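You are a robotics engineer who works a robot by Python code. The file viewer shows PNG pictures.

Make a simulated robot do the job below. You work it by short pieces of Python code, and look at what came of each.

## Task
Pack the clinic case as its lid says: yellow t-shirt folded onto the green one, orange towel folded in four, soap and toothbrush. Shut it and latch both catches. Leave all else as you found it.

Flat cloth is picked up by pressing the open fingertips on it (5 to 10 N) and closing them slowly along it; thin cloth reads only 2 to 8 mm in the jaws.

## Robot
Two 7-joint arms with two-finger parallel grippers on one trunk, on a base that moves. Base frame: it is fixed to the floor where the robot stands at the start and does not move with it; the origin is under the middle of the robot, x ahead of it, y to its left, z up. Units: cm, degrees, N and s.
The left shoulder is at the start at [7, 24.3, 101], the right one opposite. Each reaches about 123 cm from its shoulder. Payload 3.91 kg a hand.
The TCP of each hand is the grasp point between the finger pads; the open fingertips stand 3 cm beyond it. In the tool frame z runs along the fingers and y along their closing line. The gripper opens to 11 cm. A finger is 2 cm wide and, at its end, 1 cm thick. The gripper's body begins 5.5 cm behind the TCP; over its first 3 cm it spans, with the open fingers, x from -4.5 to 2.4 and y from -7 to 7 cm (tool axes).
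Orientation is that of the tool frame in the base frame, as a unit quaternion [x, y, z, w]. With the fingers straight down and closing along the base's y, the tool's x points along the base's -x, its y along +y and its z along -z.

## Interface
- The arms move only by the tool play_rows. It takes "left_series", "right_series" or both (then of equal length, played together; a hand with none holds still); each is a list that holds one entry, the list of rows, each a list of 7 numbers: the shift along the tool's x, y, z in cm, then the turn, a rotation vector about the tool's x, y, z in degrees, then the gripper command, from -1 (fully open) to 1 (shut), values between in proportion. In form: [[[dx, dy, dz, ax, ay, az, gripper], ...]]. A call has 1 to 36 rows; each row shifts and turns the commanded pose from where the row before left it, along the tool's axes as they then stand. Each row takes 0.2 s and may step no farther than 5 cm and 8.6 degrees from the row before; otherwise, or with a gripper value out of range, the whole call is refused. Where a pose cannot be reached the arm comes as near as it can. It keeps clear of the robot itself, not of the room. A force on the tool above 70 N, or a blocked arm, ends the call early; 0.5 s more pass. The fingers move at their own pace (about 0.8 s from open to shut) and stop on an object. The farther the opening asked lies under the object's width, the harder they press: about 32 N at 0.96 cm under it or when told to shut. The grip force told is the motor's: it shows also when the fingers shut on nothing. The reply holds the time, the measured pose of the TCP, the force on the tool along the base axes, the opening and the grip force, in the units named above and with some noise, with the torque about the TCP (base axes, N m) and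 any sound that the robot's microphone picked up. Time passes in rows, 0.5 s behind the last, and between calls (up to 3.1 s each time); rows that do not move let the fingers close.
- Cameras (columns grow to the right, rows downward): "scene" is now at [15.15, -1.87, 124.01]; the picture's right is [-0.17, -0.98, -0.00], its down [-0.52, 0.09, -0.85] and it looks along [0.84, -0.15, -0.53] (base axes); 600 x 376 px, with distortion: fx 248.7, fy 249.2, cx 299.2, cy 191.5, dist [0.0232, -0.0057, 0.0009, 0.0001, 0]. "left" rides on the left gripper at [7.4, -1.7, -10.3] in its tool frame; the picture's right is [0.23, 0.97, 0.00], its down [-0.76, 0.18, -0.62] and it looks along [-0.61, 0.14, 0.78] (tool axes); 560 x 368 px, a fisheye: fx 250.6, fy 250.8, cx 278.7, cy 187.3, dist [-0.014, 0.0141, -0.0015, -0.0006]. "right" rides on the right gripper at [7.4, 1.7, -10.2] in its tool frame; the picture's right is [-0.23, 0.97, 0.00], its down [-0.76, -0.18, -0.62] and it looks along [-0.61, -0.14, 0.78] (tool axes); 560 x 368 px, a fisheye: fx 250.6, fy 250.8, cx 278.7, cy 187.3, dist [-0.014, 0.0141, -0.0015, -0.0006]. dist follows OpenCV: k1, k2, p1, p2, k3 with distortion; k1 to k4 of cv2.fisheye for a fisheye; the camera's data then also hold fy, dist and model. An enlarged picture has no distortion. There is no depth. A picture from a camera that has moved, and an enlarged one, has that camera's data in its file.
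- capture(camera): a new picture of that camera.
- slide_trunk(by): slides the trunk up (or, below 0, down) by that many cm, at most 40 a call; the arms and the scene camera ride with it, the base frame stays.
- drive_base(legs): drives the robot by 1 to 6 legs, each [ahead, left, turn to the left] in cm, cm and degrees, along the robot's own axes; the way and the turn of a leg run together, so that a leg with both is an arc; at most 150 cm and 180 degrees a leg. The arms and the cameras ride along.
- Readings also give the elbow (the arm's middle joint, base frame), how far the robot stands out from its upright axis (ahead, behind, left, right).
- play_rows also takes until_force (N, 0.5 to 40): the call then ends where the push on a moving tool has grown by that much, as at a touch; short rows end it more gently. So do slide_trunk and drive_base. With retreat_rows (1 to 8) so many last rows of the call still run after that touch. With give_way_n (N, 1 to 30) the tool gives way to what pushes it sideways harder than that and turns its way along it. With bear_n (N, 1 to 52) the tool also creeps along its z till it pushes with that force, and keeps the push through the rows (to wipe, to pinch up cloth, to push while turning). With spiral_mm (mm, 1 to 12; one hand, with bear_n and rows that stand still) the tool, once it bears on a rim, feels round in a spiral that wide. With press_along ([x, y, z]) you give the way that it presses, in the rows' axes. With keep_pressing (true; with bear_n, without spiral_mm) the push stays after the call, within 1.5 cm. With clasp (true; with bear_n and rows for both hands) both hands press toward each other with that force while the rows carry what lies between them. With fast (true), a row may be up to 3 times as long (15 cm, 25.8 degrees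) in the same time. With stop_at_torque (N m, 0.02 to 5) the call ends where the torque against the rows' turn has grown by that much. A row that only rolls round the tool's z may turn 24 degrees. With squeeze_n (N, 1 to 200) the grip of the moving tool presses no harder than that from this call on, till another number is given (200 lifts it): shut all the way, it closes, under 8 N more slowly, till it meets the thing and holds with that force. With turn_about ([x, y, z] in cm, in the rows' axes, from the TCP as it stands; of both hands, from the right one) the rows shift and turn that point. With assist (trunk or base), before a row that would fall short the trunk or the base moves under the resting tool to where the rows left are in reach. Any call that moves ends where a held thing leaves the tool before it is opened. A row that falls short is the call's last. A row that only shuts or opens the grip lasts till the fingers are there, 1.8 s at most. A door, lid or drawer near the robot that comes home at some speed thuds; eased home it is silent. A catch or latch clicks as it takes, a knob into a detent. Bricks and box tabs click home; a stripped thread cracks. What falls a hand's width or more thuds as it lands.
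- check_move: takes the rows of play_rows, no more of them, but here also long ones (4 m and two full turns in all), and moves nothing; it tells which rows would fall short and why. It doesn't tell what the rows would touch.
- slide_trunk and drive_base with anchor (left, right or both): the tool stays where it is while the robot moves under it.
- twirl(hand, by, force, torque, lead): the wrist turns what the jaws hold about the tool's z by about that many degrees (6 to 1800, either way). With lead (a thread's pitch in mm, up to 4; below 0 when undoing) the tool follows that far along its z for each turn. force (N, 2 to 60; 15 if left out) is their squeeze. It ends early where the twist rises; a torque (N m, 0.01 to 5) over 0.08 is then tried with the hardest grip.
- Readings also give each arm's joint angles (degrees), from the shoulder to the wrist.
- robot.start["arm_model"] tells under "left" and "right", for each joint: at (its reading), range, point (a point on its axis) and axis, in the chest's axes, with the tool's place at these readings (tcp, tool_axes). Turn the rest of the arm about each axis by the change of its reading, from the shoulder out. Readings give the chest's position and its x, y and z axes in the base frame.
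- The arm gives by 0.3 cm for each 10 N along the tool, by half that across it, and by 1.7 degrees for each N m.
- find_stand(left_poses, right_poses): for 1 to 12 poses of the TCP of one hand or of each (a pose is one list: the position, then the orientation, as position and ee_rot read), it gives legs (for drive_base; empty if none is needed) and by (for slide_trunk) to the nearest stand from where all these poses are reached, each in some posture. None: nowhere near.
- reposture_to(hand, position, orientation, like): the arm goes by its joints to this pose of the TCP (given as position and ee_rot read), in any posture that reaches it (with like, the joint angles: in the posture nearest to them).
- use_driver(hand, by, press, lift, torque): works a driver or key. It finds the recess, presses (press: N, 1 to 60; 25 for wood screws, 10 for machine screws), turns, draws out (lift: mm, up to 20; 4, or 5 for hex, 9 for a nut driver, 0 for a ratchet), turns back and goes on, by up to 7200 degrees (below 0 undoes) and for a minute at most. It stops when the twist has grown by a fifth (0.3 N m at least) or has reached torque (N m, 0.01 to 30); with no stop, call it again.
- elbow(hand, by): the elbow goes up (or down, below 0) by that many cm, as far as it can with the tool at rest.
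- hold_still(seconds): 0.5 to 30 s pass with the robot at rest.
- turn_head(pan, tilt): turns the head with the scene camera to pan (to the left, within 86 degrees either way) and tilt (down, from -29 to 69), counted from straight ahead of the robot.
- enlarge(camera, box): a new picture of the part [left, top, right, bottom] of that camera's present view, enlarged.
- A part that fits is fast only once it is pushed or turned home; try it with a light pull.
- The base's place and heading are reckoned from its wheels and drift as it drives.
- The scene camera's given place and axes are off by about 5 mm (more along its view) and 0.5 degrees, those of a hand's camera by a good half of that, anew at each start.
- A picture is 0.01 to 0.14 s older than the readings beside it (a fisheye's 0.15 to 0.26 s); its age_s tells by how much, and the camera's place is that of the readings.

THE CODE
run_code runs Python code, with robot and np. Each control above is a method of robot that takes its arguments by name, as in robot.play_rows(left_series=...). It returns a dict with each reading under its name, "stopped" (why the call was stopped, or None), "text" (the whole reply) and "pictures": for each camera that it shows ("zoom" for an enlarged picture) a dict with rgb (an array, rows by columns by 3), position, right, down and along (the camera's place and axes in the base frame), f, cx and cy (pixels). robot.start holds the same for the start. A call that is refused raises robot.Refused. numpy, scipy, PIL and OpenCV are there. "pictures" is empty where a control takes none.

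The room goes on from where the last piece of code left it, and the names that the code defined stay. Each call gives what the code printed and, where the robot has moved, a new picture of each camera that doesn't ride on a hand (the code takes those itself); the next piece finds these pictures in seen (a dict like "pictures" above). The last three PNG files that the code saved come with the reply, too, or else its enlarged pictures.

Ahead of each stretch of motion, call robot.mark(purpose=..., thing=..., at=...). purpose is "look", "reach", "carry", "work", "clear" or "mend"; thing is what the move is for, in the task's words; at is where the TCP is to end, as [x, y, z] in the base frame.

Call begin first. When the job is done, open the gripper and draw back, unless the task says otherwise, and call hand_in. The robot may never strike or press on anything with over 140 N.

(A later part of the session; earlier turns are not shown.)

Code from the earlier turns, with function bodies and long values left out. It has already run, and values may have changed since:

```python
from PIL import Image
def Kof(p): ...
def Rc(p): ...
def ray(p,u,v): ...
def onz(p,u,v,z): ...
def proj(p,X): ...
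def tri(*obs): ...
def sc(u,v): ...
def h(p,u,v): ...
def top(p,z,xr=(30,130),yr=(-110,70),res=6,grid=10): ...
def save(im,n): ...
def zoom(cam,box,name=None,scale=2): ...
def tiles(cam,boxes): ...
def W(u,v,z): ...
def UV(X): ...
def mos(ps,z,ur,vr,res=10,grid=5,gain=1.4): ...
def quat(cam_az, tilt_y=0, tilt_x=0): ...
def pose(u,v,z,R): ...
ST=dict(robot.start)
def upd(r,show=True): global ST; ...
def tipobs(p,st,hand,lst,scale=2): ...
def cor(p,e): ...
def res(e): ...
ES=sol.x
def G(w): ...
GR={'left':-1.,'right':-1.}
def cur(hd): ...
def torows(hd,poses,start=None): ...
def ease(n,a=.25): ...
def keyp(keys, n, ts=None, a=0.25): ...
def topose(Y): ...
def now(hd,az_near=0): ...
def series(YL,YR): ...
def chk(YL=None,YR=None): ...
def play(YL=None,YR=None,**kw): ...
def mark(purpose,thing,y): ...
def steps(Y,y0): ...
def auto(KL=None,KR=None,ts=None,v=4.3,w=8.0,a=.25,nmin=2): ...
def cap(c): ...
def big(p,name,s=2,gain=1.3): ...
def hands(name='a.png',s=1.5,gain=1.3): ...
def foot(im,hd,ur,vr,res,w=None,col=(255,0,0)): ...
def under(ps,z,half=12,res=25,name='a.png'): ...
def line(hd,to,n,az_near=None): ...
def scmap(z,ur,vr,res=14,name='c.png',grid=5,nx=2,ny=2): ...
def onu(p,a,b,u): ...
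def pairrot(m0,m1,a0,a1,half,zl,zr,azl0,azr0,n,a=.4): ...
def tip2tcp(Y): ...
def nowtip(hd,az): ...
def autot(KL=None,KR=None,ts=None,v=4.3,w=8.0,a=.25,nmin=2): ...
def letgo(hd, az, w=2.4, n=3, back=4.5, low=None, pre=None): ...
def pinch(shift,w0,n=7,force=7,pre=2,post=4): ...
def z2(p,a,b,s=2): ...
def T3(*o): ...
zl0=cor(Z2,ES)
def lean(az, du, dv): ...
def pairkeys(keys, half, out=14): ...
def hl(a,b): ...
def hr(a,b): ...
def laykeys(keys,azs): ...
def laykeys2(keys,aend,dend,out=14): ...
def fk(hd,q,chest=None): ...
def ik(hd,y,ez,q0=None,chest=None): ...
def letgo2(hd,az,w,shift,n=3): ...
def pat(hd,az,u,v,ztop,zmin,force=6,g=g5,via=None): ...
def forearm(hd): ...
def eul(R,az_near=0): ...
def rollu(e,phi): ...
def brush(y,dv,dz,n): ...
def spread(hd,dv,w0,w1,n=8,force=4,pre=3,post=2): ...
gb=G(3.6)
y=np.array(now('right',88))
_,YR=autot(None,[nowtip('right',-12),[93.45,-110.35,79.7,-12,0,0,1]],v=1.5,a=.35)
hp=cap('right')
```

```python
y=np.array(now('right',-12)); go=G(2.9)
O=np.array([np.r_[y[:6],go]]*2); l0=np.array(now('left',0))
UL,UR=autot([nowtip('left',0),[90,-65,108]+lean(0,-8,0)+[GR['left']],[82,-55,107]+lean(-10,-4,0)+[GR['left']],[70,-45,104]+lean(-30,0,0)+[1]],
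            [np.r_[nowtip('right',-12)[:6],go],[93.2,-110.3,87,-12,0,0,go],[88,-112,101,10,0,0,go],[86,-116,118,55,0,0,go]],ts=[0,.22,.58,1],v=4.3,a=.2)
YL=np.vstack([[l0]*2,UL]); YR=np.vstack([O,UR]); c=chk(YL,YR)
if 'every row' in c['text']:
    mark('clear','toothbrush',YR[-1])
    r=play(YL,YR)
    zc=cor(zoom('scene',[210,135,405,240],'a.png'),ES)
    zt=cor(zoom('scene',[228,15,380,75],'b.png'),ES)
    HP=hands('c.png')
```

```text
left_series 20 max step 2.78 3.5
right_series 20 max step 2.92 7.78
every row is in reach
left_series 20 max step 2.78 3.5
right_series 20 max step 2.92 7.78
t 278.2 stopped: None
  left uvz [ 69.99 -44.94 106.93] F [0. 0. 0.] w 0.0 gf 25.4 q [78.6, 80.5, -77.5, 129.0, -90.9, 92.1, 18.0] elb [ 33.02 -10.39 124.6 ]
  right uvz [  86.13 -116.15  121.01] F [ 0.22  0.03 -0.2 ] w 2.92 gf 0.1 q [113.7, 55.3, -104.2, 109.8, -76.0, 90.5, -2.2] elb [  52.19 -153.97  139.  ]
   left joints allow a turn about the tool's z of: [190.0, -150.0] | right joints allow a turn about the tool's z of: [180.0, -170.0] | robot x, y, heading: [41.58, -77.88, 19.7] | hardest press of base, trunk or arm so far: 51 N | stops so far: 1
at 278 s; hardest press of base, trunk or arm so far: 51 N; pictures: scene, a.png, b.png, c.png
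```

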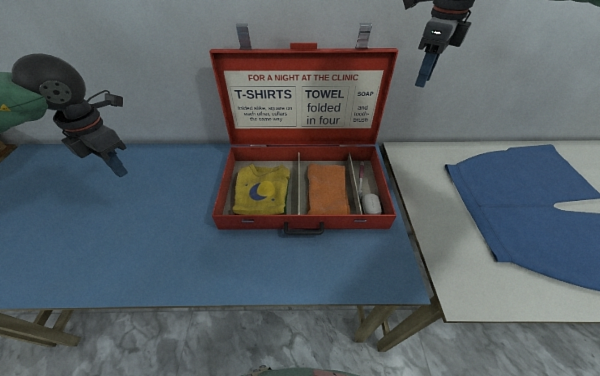

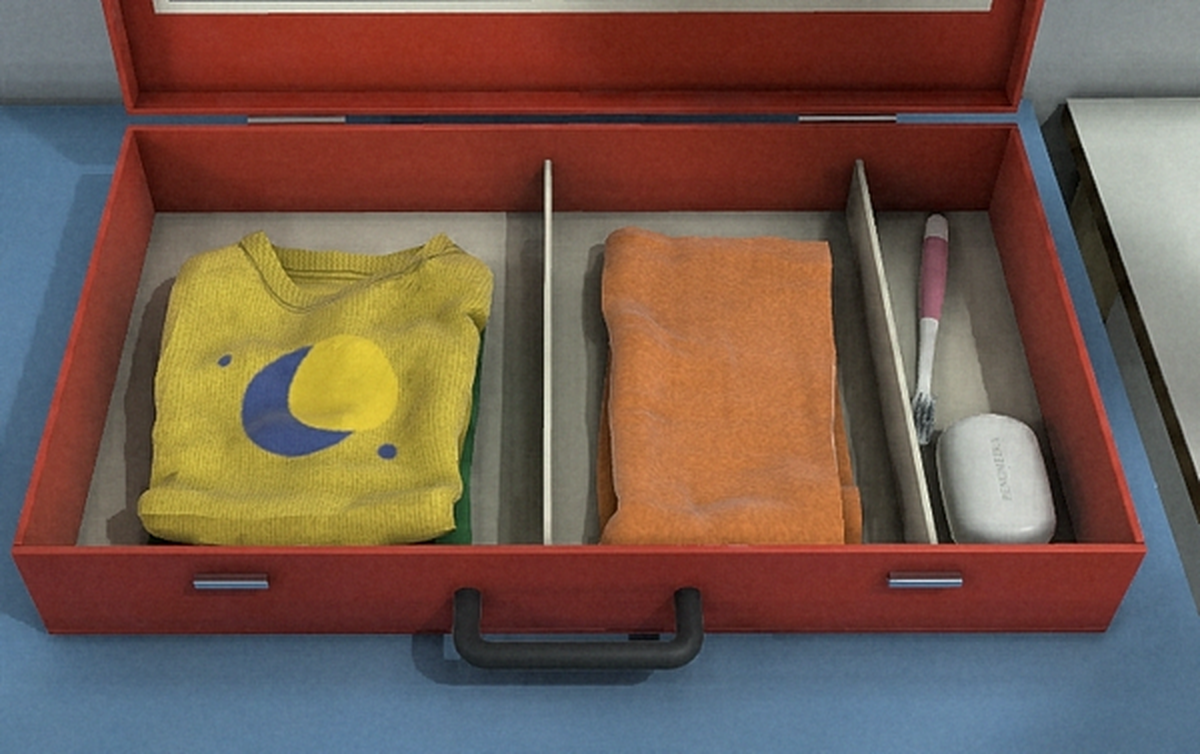

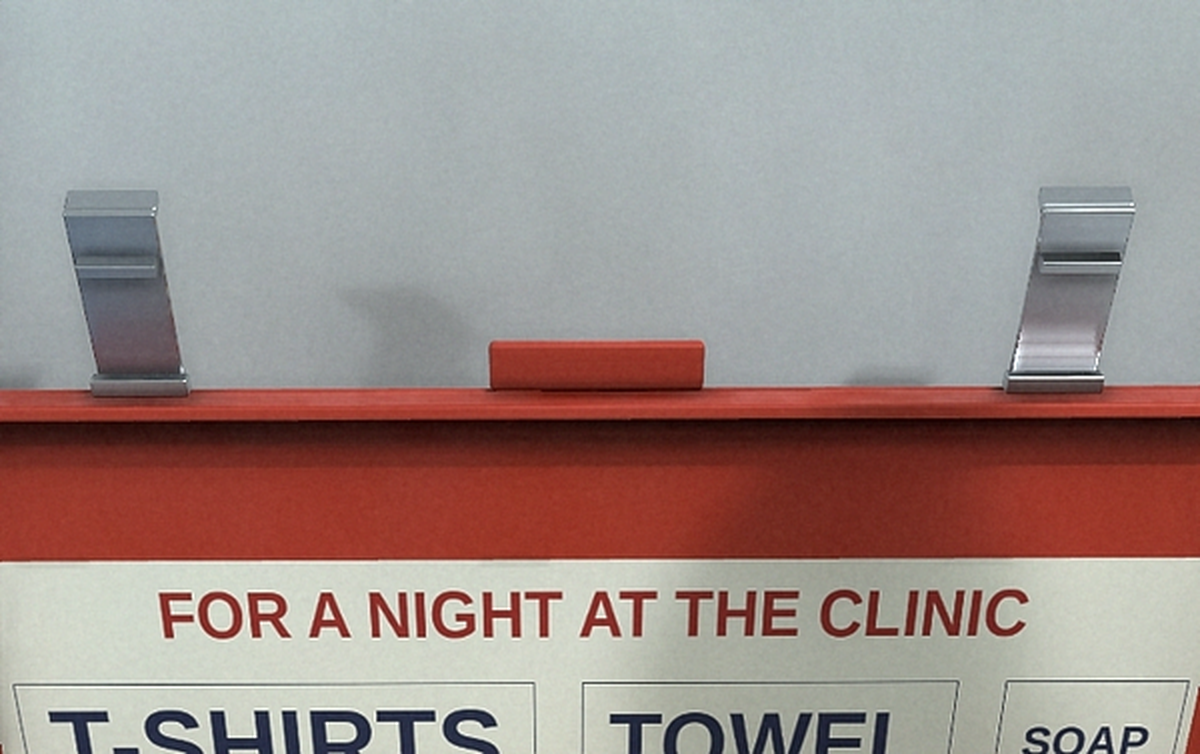

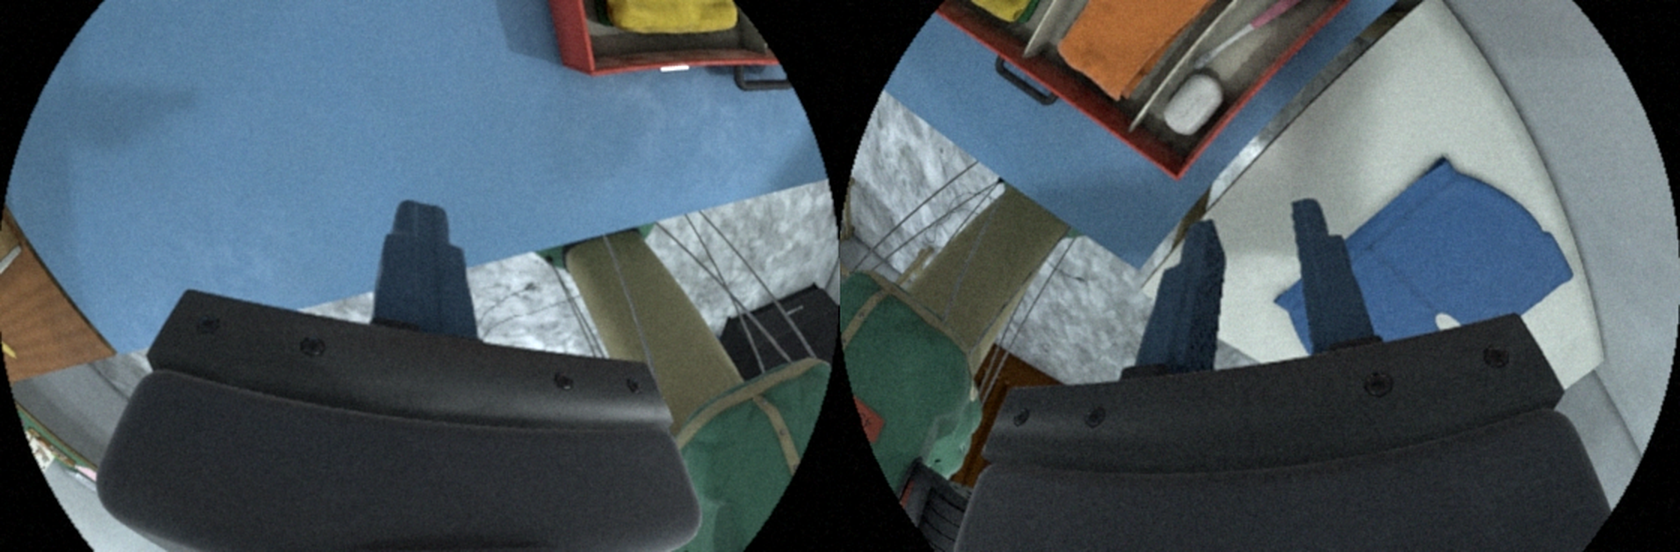

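```python
p=cap('scene'); big(p,'s.png')
hands('h.png')
print(now('left',-30),now('right',55))
```

```text
[np.float64(69.98695498778778), np.float64(-44.938983427947804), np.float64(106.93), np.float64(-30.063039254117967), np.float64(-0.10327344668617987), np.float64(-0.12479852306456532), 0.9999999999999999] [np.float64(86.12856533053093), np.float64(-116.15262689282783), np.float64(121.01), np.float64(55.19337318172708), np.float64(-0.09124758617848117), np.float64(0.06935282636963423), 0.4727272727272728]
at 278 s; hardest press of base, trunk or arm so far: 51 N; pictures: s.png, h.png
```

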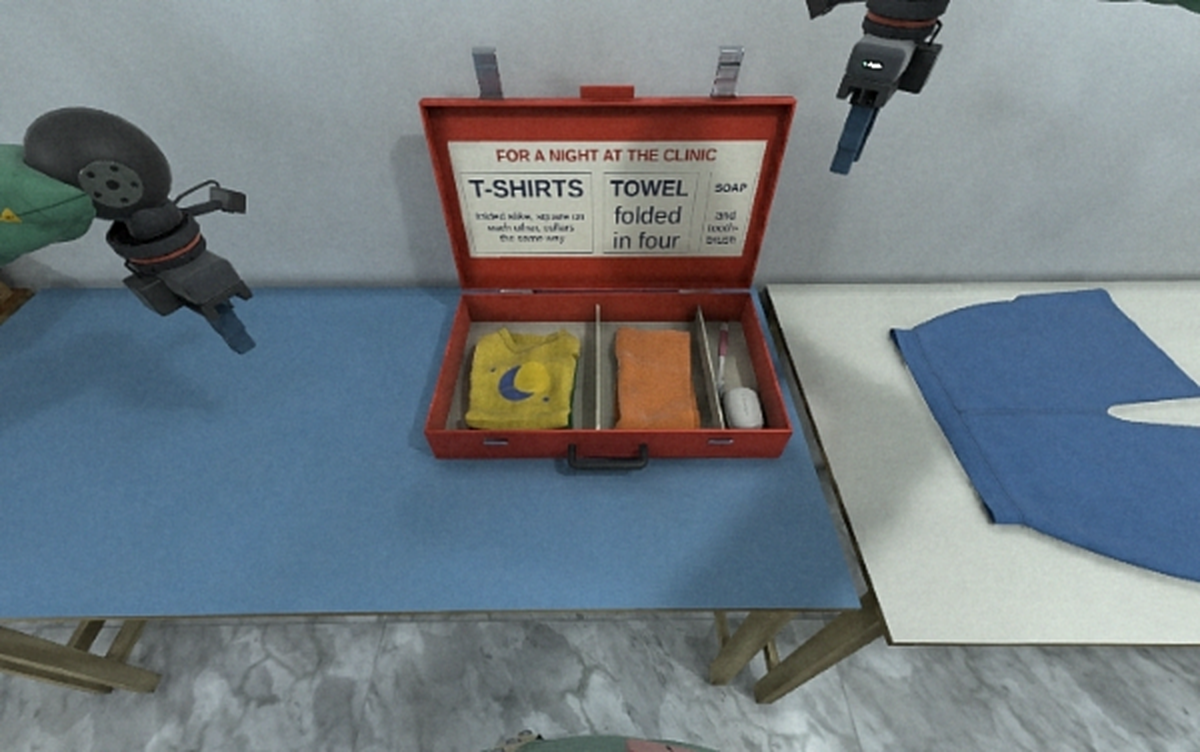

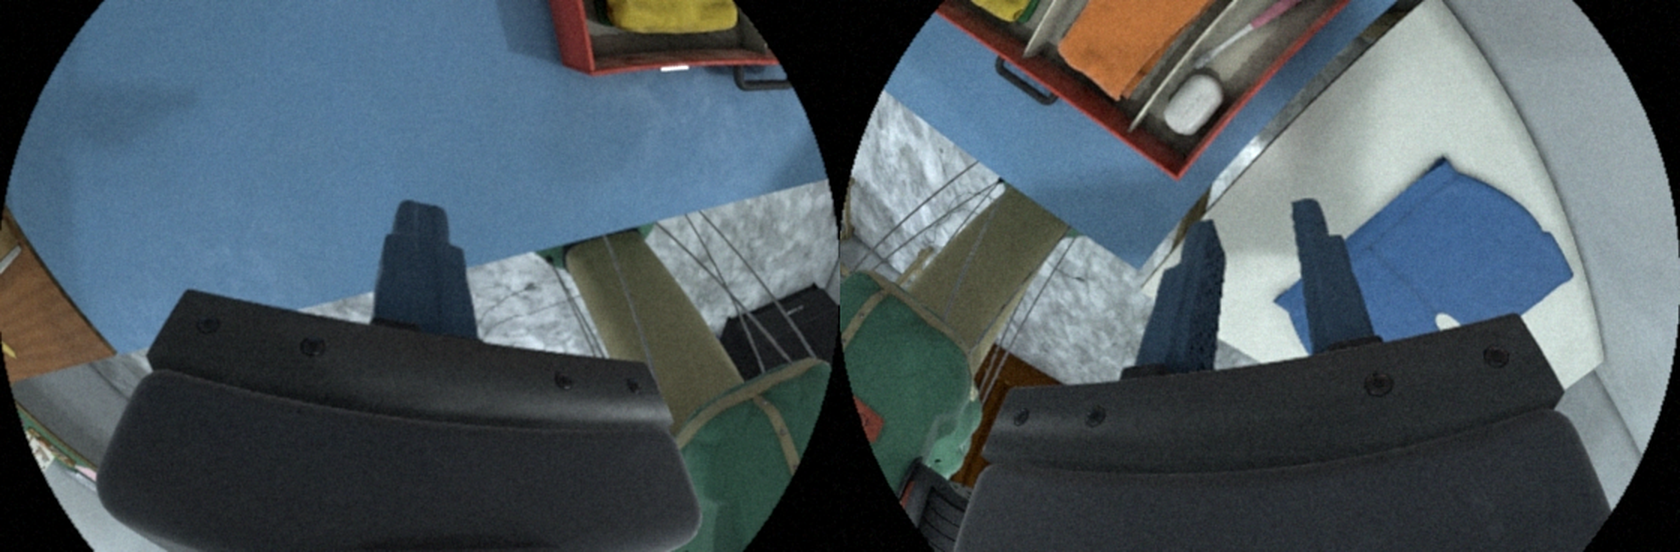

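```python
zA=cor(zoom('scene',[270,25,340,69],'a.png'),ES)
zB=cor(zoom('scene',[200,10,410,142],'b.png'),ES)
im=Image.fromarray(np.clip(zl0['rgb']*1.35,0,255).astype(np.uint8)); im.resize((im.width*2,im.height*2),Image.LANCZOS).save('c.png')
print(UV(zA['position']),UV(zl0['position']))
for n,(a,b) in dict(TL=((491,342),(505,264)),TR=((703,341),(701,257)),BL=((489,389),(503,317)),BR=((704,388),(700,308))).items():
    print(n,T3(z2(zt,*a),z2(zl0,*b)))
```

```text
[ 28.3  -87.16 146.6 ] [ 14.06  -6.87 124.33]
TL (array([106.97, -84.61, 119.21]), [0.19, 0.19])
TR (array([106.57, -92.3 , 119.29]), [0.26, 0.26])
BL (array([106.69, -84.5 , 117.74]), [0.18, 0.18])
BR (array([106.42, -92.4 , 117.81]), [0.23, 0.23])
at 278 s; hardest press of base, trunk or arm so far: 51 N; pictures: a.png, b.png, c.png
```

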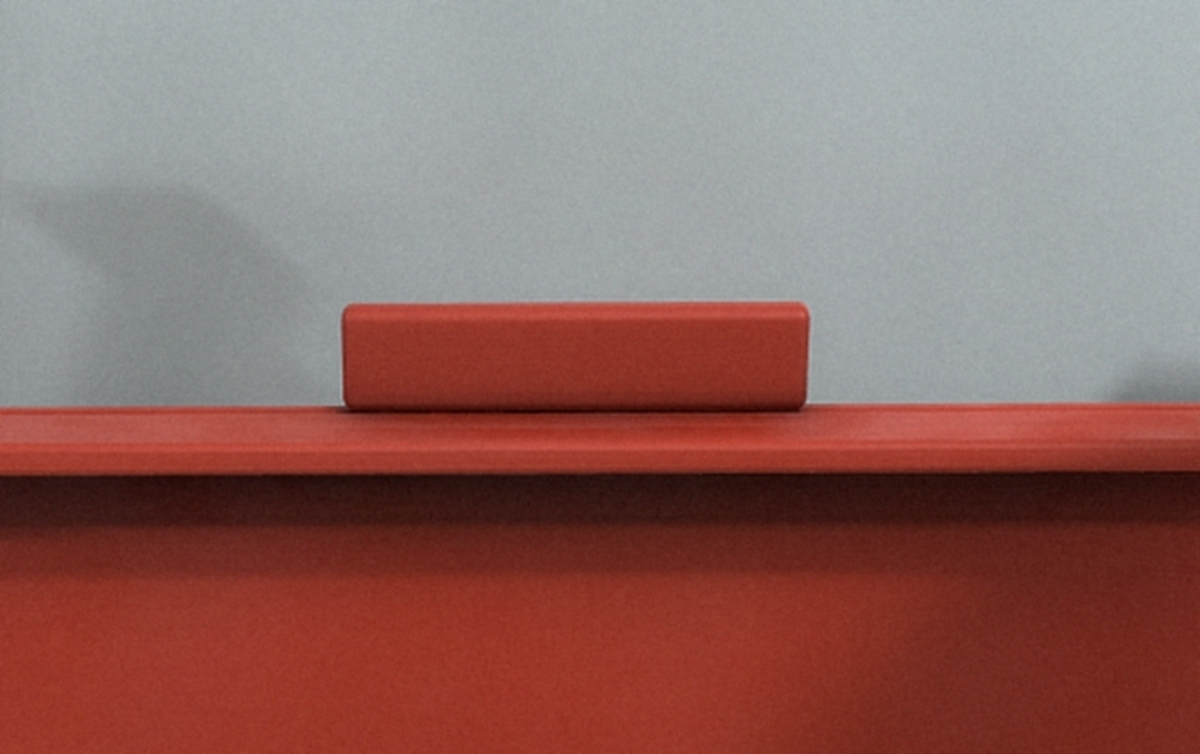

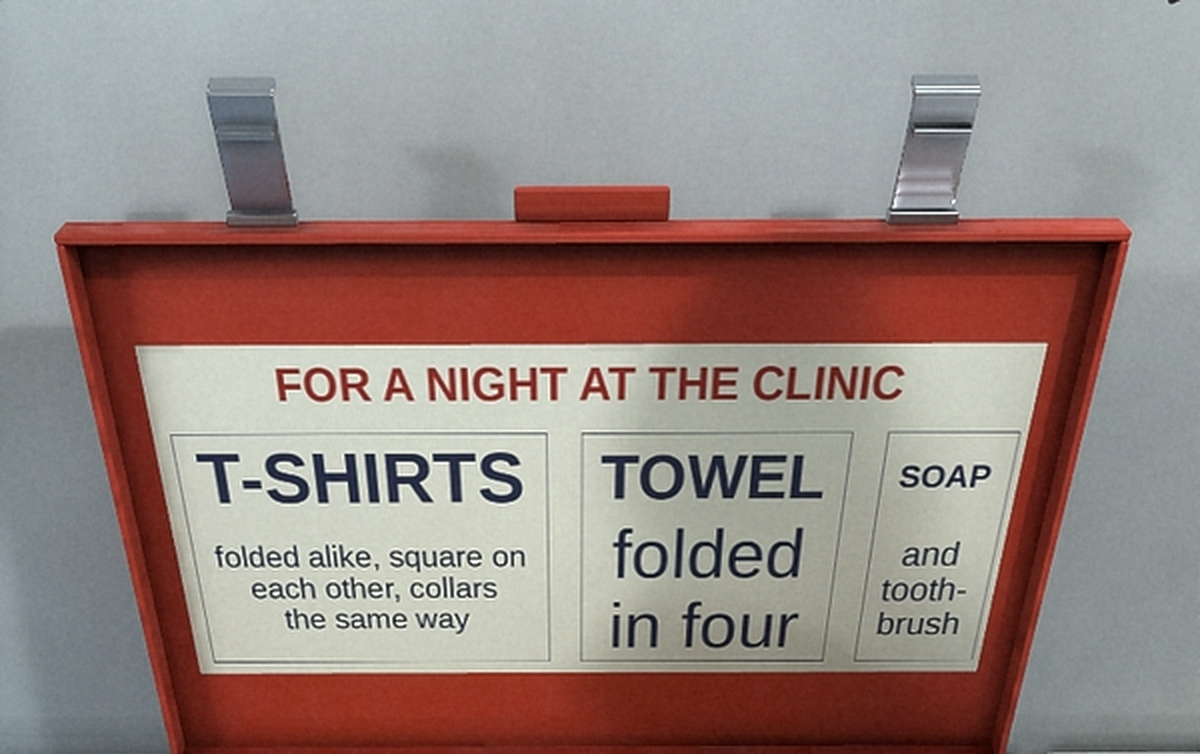

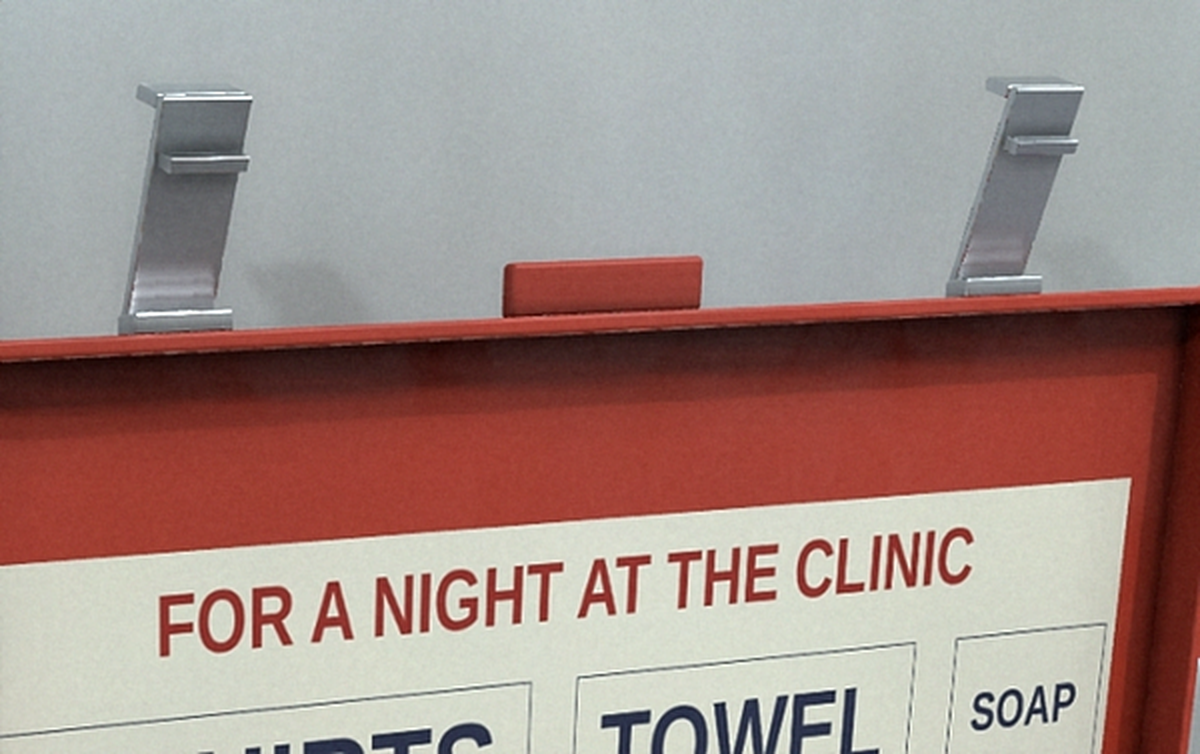

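```python
def zb(a,b): return z2(zB,a,b)
for nm,(L,R) in dict(near=((55,239),(1132,234)),far=((65,225),(1118,219))).items():
    for u in (104,105,106,107,108,109,110):
        a=onu(*zb(*L),u); b=onu(*zb(*R),u); print(nm,u,a,b,round(a[1]-b[1],2), round(np.hypot(u-102.9,(a[2]+b[2])/2-85.6),2))
for u in (106,107,108,109):
    print(u,'tab top near',onu(*z2(zA,575,318),u),'far',onu(*z2(zA,575,302),u),'base',onu(*z2(zA,575,410),u),'lid far',onu(*z2(zA,200,406),u),'lid near',onu(*z2(zA,575,445),u), 'w',onu(*z2(zA,343,360),u)[1]-onu(*z2(zA,808,360),u)[1])
zC=cor(zoom('scene',[200,120,410,252],'a.png'),ES)
```

```text
near 104 [104.   -61.77 118.16] [ 104.   -115.03  118.26] 53.26 32.63
near 105 [105.   -61.44 117.78] [ 105.   -115.4   117.89] 53.96 32.3
near 106 [106.   -61.1  117.41] [ 106.   -115.77  117.52] 54.67 32.01
near 107 [107.   -60.77 117.03] [ 107.   -116.14  117.14] 55.37 31.75
near 108 [108.   -60.43 116.65] [ 108.   -116.51  116.77] 56.07 31.53
near 109 [109.   -60.1  116.28] [ 109.   -116.87  116.39] 56.78 31.33
near 110 [110.   -59.76 115.9 ] [ 110.   -117.24  116.02] 57.48 31.18
far 104 [104.   -62.44 118.8 ] [ 104.   -114.14  118.95] 51.7 33.29
far 105 [105.   -62.12 118.43] [ 105.   -114.5   118.59] 52.38 32.98
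far 106 [106.   -61.79 118.06] [ 106.   -114.85  118.22] 53.06 32.69
far 107 [107.   -61.46 117.7 ] [ 107.   -115.21  117.86] 53.75 32.44
far 108 [108.   -61.14 117.33] [ 108.   -115.57  117.49] 54.43 32.22
far 109 [109.   -60.81 116.96] [ 109.   -115.92  117.13] 55.11 32.03
far 110 [110.   -60.48 116.59] [ 110.   -116.28  116.76] 55.8 31.88
106 tab top near [106.   -88.37 119.56] far [106.   -88.37 119.8 ] base [106.   -88.39 118.15] lid far [106.   -82.1  118.22] lid near [106.  -88.4 117.6] w 7.7438794094473025
107 tab top near [107.   -88.39 119.21] far [107.   -88.39 119.45] base [107.   -88.41 117.78] lid far [107.   -82.03 117.86] lid near [107.   -88.41 117.23] w 7.843548068460706
108 tab top near [108.   -88.41 118.86] far [108.   -88.4  119.11] base [108.   -88.42 117.42] lid far [108.   -81.97 117.49] lid near [108.   -88.43 116.85] w 7.943216727474152
109 tab top near [109.   -88.42 118.51] far [109.   -88.42 118.76] base [109.   -88.44 117.05] lid far [109.   -81.9  117.13] lid near [109.   -88.44 116.48] w 8.04288538648757
at 278 s; hardest press of base, trunk or arm so far: 51 N; pictures: a.png
```

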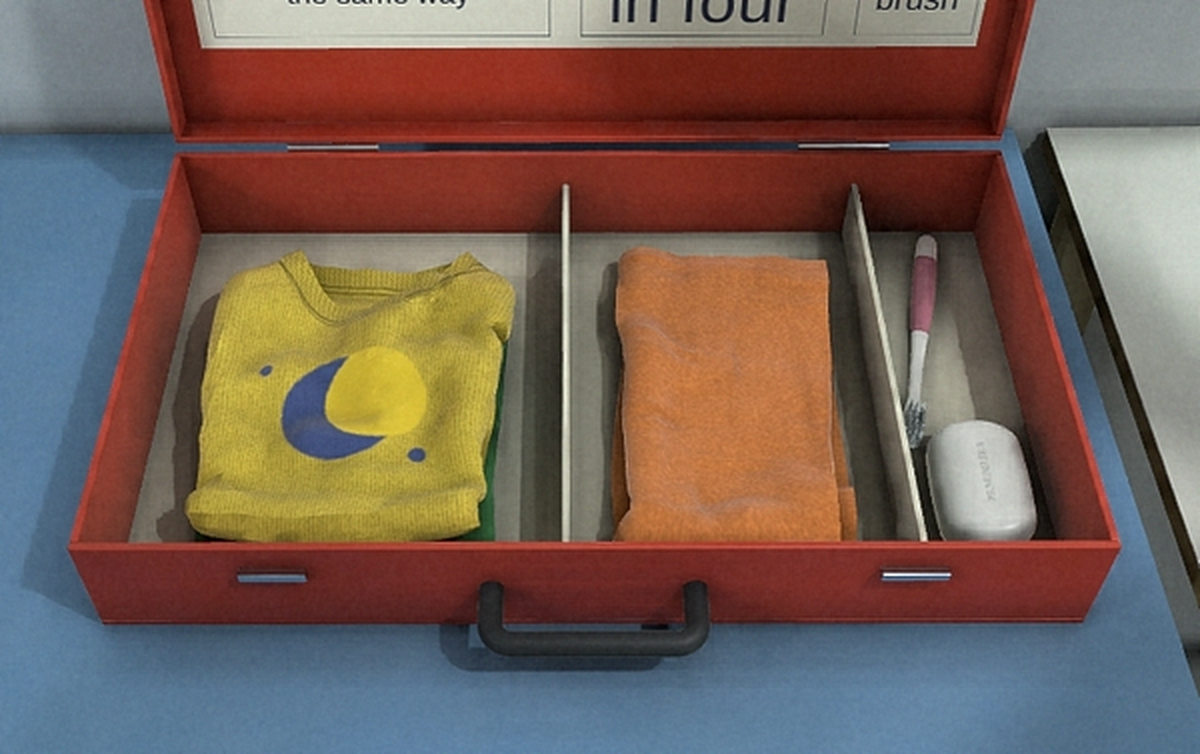

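```python
HG=np.array([102.7,85.7])
def lidpt(th,r,h):
    t=np.radians(th); d=np.array([-np.cos(t),np.sin(t)]); n=np.array([np.sin(t),np.cos(t)]); return HG+r*d+h*n
print(lidpt(95.8,31.95,0),lidpt(95.8,31.95,2.45),lidpt(95.8,33.3,1.85),lidpt(0,33.3,1.85))
def Ptcp(u,v,z,az,ln,g,back=2.0):
    y=np.array([u,v,z]+lean(az,-ln,0)+[g],float); y[:3]-=UV(quat(*y[3:6]).apply([0,0,back])); return y
y0=np.array(now('right',55))
K=[y0,Ptcp(93,-99,125,22,17,-.6),Ptcp(104.5,-88.4,125,0,28,-1)]
_,YA=auto(None,K)
print(len(YA))
arc=[]
for th in np.linspace(95.8,0,13):
    u,z=lidpt(th,33.4,1.85); arc.append(Ptcp(u,-88.4,z,0,28+(95.8-th)/95.8*22,1))
chk(None,np.vstack([YA,arc]))
q=None
for y,ez in zip([K[-1]]+arc[::3],[140,138,138,136,130,122]):
    q,e,err=ik('right',y,ez,q); print(np.round(y,1),np.round(q),e,round(err,2))
```

```text
[105.93 117.49] [108.37 117.24] [107.91 118.64] [69.4  87.55]
13
right_series 26 max step 7.13 7.74
every row is in reach
[103.6 -88.4 126.8   0.   28.   -0.   -1. ] [ 106.   26.  -94.   90. -101.   81.   65.] [  69.41 -131.48  140.  ] 0.0
[107.  -88.4 120.5   0.   28.   -0.    1. ] [ 104.   24.  -98.   86. -102.   75.   64.] [  70.45 -130.15  138.  ] 0.0
[ 92.9 -88.4 119.7   0.   33.5  -0.    1. ] [ 104.   31.  -97.  109. -111.   80.   81.] [  67.72 -136.17  138.  ] 0.0
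[ 80.4 -88.4 113.3   0.   39.   -0.    1. ] [ 103.   33. -101.  128. -123.   84.   98.] [  67.28 -137.8   136.  ] 0.0
[ 71.5 -88.4 102.4   0.   44.5  -0.    1. ] [  96.   30. -110.  137. -141.   91.  114.] [  69.57 -135.07  130.  ] 0.0
[ 67.8 -88.4  88.8   0.   50.   -0.    1. ] [  87.   23. -125.  135. -161.   95.  125.] [  71.71 -129.92  122.  ] 0.0
at 278 s; hardest press of base, trunk or arm so far: 51 N; pictures: scene
```

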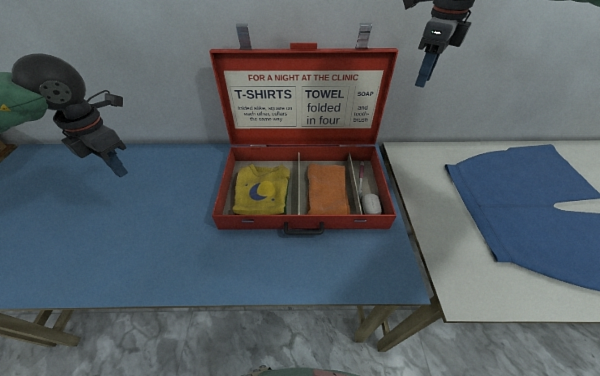

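```python
AM=robot.start['arm_model']
print(AM['right'])
print({k:v for k,v in ST.items() if 'chest' in k or 'angles' in k or 'stands' in k})
for back in (0,12,20):
  for ln in (20,35,50):
    q=np.array(ST['right_joint angles'],float)
    for th,ez in ((95.8,136),(48,132),(0,120)):
        u,z=lidpt(th,33.4,1.85); y=Ptcp(u+back,-88.4,z,0,28+(95.8-th)/95.8*(ln-28),1)
        q,e,err=ik('right',y,ez,q)
        if th!=48: print(back,ln,th,np.round(q),e-[back,0,0],round(err,2))
```

```text
{'at': [130.72, 76.96, -114.46, 121.36, -74.88, 98.31, -136.32], 'range': [[-66.0, 170.0], [-23.0, 147.0], [-147.0, 147.0], [2.0, 144.0], [-164.0, 164.0], [-115.0, 115.0], [-172.0, 172.0]], 'point': [[6.18, -15.37, 0.16], [6.18, -24.04, 0.17], [8.94, -39.84, 2.62], [18.85, -75.94, 9.33], [32.62, -67.73, 12.79], [56.86, -44.55, 18.01], [56.95, -44.57, 12.51]], 'axis': [[0.0, -1.0, 0.0021], [0.6585, -0.0016, -0.7526], [0.1697, -0.9739, 0.1506], [-0.2958, 0.0954, 0.9505], [0.7143, 0.6827, 0.1538], [-0.6894, 0.7243, -0.0128], [0.0156, -0.0028, -0.9999]], 'slides': [False, False, False, False, False, False, False], 'tcp': [57.16, -44.6, -0.99], 'tool_axes': [[-0.9999, 0.0016, -0.0156], [0.0016, 1.0, -0.0027], [0.0156, -0.0028, -0.9999]]}
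{'left_joint angles': [78.6, 80.5, -77.5, 129.0, -90.9, 92.1, 18.0], 'right_joint angles': [113.7, 55.3, -104.2, 109.8, -76.0, 90.5, -2.2], 'stands out': [80.0, 27.0, 86.0, 76.0], 'chest position': [42.75, -77.53, 126.19], 'chest axes': [[0.9433, 0.332, -0.0075], [-0.332, 0.9433, -0.0009], [0.0068, 0.0034, 1.0]]}
0 20 95.8 [ 101.   25.  -95.   86. -105.   78.   64.] [  70.8  -130.36  136.  ] 0.0
0 20 0 [  84.   31. -109.  130. -129.   81.  106.] [  68.63 -136.37  120.  ] 0.0
0 35 95.8 [ 101.   25.  -95.   86. -105.   78.   64.] [  70.8  -130.36  136.  ] 0.0
0 35 0 [  84.   29. -115.  133. -146.   87.  115.] [  69.59 -134.45  120.  ] 0.0
0 50 95.8 [ 101.   25.  -95.   86. -105.   78.   64.] [  70.8  -130.36  136.  ] 0.0
0 50 0 [  85.   25. -122.  135. -162.   96.  123.] [  71.02 -131.16  120.  ] 0.0
12 20 95.8 [101.  16. -98.  63. -99.  72.  50.] [  61.19 -122.23  136.  ] 0.0
12 20 0 [  83.   32. -105.  117. -124.   76.   93.] [  56.57 -136.49  120.  ] 0.0
12 35 95.8 [101.  16. -98.  63. -99.  72.  50.] [  61.19 -122.23  136.  ] 0.0
12 35 0 [  84.   31. -110.  121. -143.   79.  103.] [  56.79 -136.07  120.  ] 0.0
12 50 95.8 [101.  16. -98.  63. -99.  72.  50.] [  61.19 -122.23  136.  ] 0.0
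12 50 0 [  84.   29. -116.  124. -160.   84.  112.] [  57.56 -134.52  120.  ] 0.0
20 20 95.8 [ 101.    5. -104.   40.  -89.   67.   36.] [  54.3  -112.67  136.  ] 0.0
20 20 0 [  83.   30. -103.  107. -121.   73.   84.] [  49.29 -135.08  120.  ] 0.0
20 35 95.8 [ 101.    5. -104.   40.  -89.   67.   36.] [  54.3  -112.67  136.  ] 0.0
20 35 0 [  84.   30. -107.  112. -140.   73.   95.] [  49.14 -135.37  120.  ] 0.0
20 50 95.8 [ 101.    5. -104.   40.  -89.   67.   36.] [  54.3  -112.67  136.  ] 0.0
20 50 0 [  84.   29. -113.  115. -158.   77.  106.] [  49.53 -134.58  120.  ] 0.0
at 278 s; hardest press of base, trunk or arm so far: 51 N; pictures: none, as the robot has not moved
```

```python
y0=np.array(now('right',55))
K=[y0,Ptcp(93.5,-99,123,22,17,-.6),Ptcp(104.8,-88.4,124.3,0,28,-1)]
_,YA=auto(None,K)
mark('reach','lid of the clinic case (its tab)',Ptcp(107.9,-88.4,118.7,0,28,-1))
r=play(None,YA)
HP=hands('h.png')
zA=cor(zoom('scene',[250,0,360,69],'a.png'),ES)
```

```text
right_series 13 max step 3.83 7.74
t 281.6 stopped: None
  left uvz [ 69.93 -44.9  106.94] F [0.07 0.19 0.1 ] w 0.0 gf 25.0 q [78.8, 80.5, -77.4, 129.4, -90.8, 92.3, 18.4] elb [ 33.02 -10.39 124.6 ]
  right uvz [103.83 -88.37 126.05] F [0.45 0.69 0.  ] w 10.99 gf 0.1 q [113.4, 25.3, -103.9, 90.8, -94.7, 74.0, 66.9] elb [  67.57 -131.49  145.4 ]
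   right joints allow a turn about the tool's z of: [100.0, -230.0] | robot x, y, heading: [41.58, -77.87, 19.7] | hardest press of base, trunk or arm so far: 51 N | stops so far: 1
at 282 s; hardest press of base, trunk or arm so far: 51 N; pictures: scene, h.png, a.png
```

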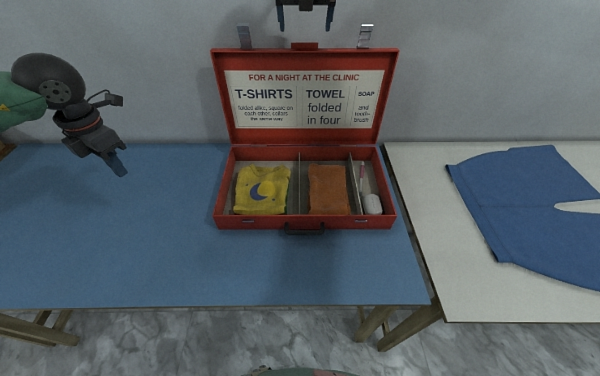

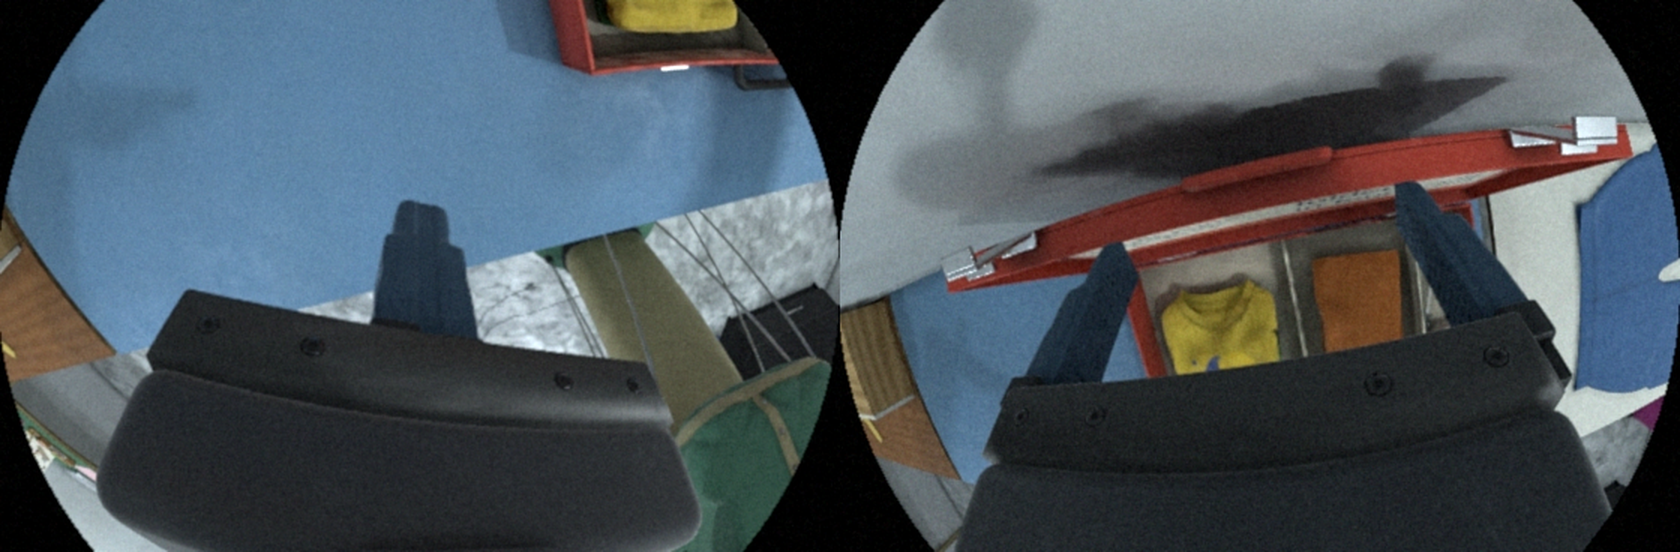

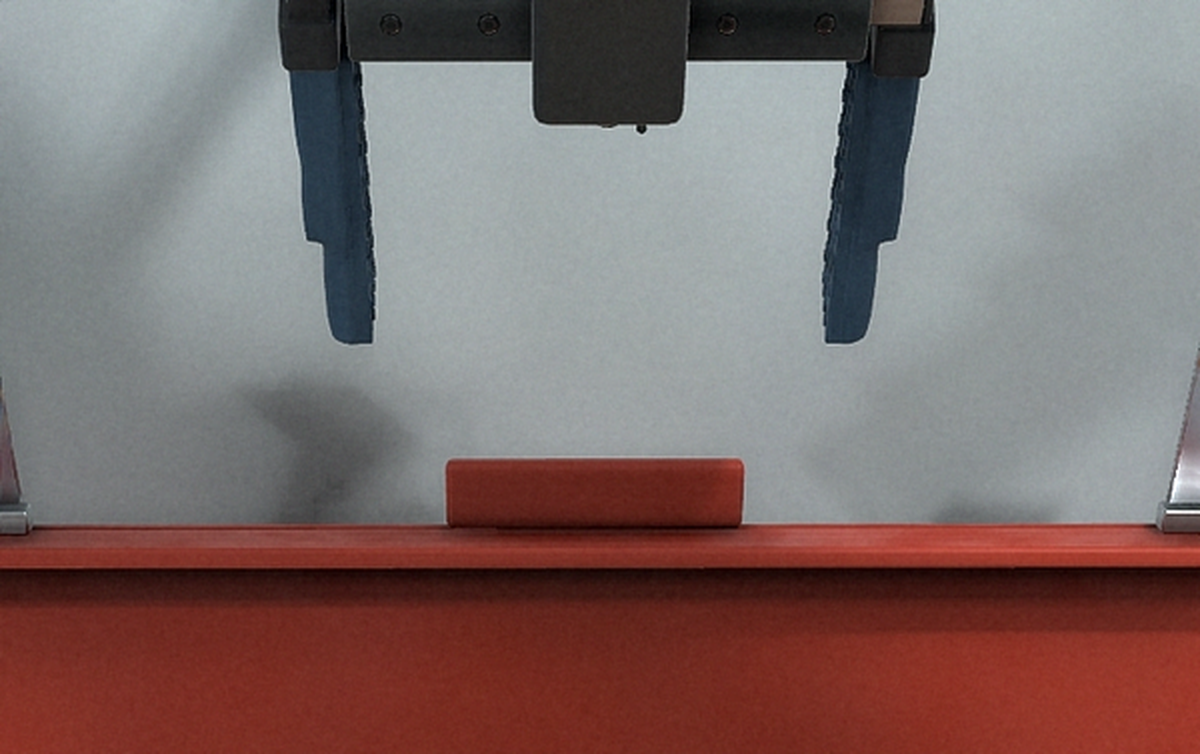

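```python
zR=zoom('right',[190,70,370,188],'b.png')
print(UV(zR['position']))
# calibration check of the scene camera on the fingertips
tip=np.array(nowtip('right',0)); print(tip)
R=cur('right')[1]
for sy in (-5.5,5.5):
    X=cur('right')[0]+R.apply([-0.8,sy,3]); print(UV(X),(proj(zA,X)+.5)*2-.5)
print('L',T3(z2(zA,449,463),hr(1185,186)),'R',T3(z2(zA,742,463),hr(1331,154)))
```

```text
[105.59 -90.15 138.6 ]
[105.23 -88.37 123.39  -0.07  27.71   0.01  -1.  ]
[104.53 -82.87 123.02] [[374.51 336.43]]
[104.52 -93.87 123.02] [[821.8  336.61]]
L (array([107.92, -84.51, 119.02]), [0.03, 0.03]) R (array([107.97, -92.34, 119.  ]), [0.03, 0.03])
at 282 s; hardest press of base, trunk or arm so far: 51 N; pictures: b.png
```

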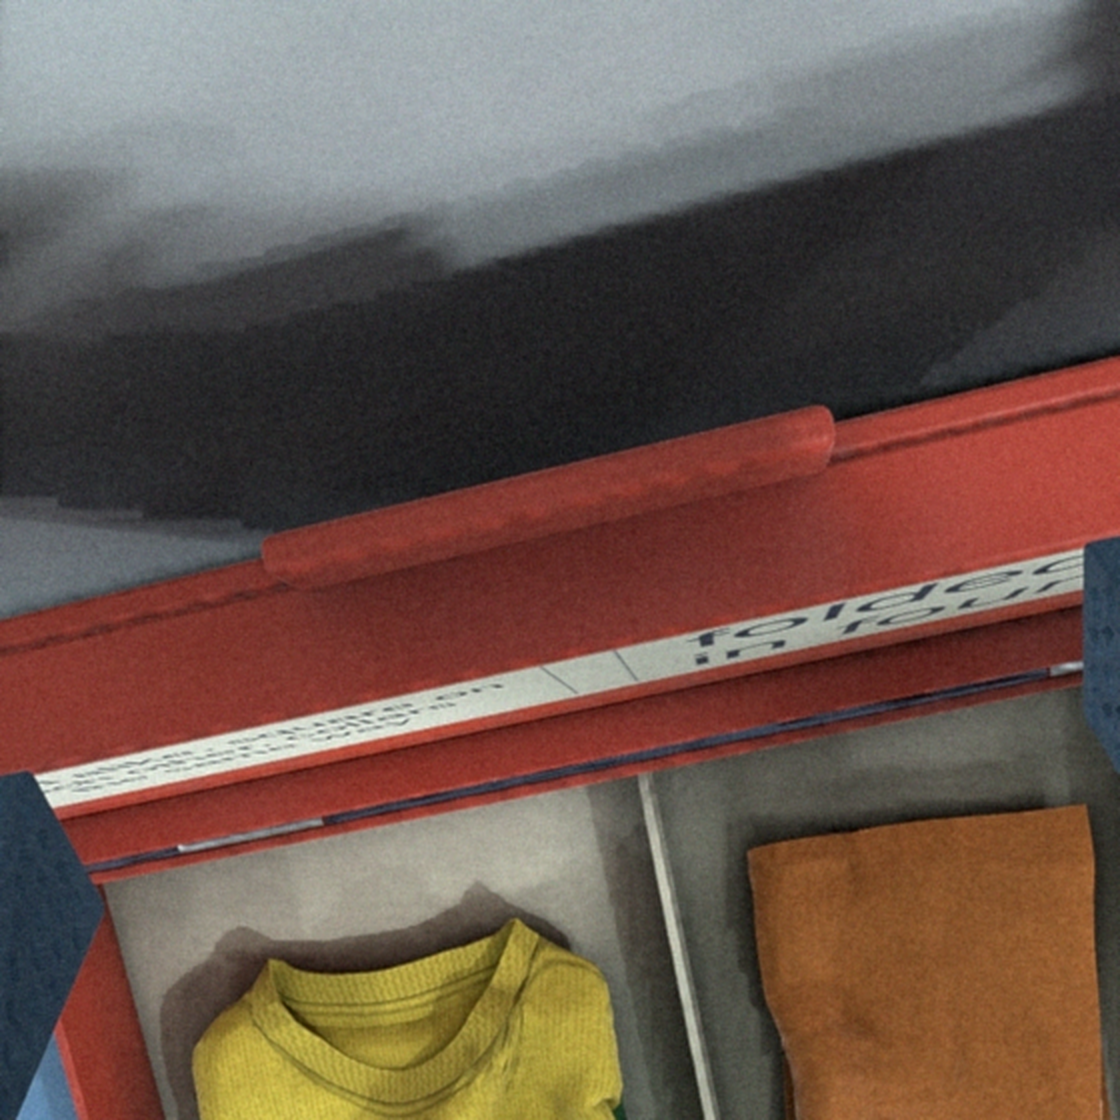

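```python
print('hinge L a',T3(z2(zC,288,148),z2(zR,180,849)),'b',T3(z2(zC,379,147),z2(zR,323,823)),'R a',T3(z2(zC,798,146),z2(zR,1050,671)))
for px in ((0,770),(560,657),(1080,549)): print('near edge',UV(onz(*z2(zR,*px),117.6)))
for px in ((0,614),(1119,358)): print('far edge',UV(onz(*z2(zR,*px),117.4)))
for px in ((560,460),(570,505),(572,527)): print('tab',UV(onz(*z2(zR,*px),119.0)),UV(onz(*z2(zR,*px),117.5)))
# catches
print('catch R pivot',T3(z2(zB,888,215),hr(1511,138)))
print('catch L pivot',T3(z2(zB,298,219),hr(1034,241)))
zR2=zoom('right',[420,50,540,130],'a.png'); zR3=zoom('right',[50,130,170,210],'c.png')
```

```text
hinge L a (array([101.9 , -68.62,  86.28]), [0.09, 0.09]) b (array([101.83, -74.63,  86.4 ]), [0.08, 0.08]) R a (array([ 102.13, -102.37,   86.16]), [0.11, 0.11])
near edge [105.91 -78.85 117.6 ]
near edge [105.84 -88.07 117.6 ]
near edge [105.83 -95.73 117.6 ]
far edge [108.29 -79.44 117.4 ]
far edge [108.31 -96.64 117.4 ]
tab [108.43 -88.74 119.  ] [108.65 -88.64 117.5 ]
tab [107.82 -88.76 119.  ] [107.99 -88.65 117.5 ]
tab [107.52 -88.73 119.  ] [107.67 -88.62 117.5 ]
catch R pivot (array([ 107.73, -103.76,  117.91]), [0.19, 0.19])
catch L pivot (array([107.35, -73.12, 118.04]), [0.32, 0.32])
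at 282 s; hardest press of base, trunk or arm so far: 51 N; pictures: a.png, c.png
```

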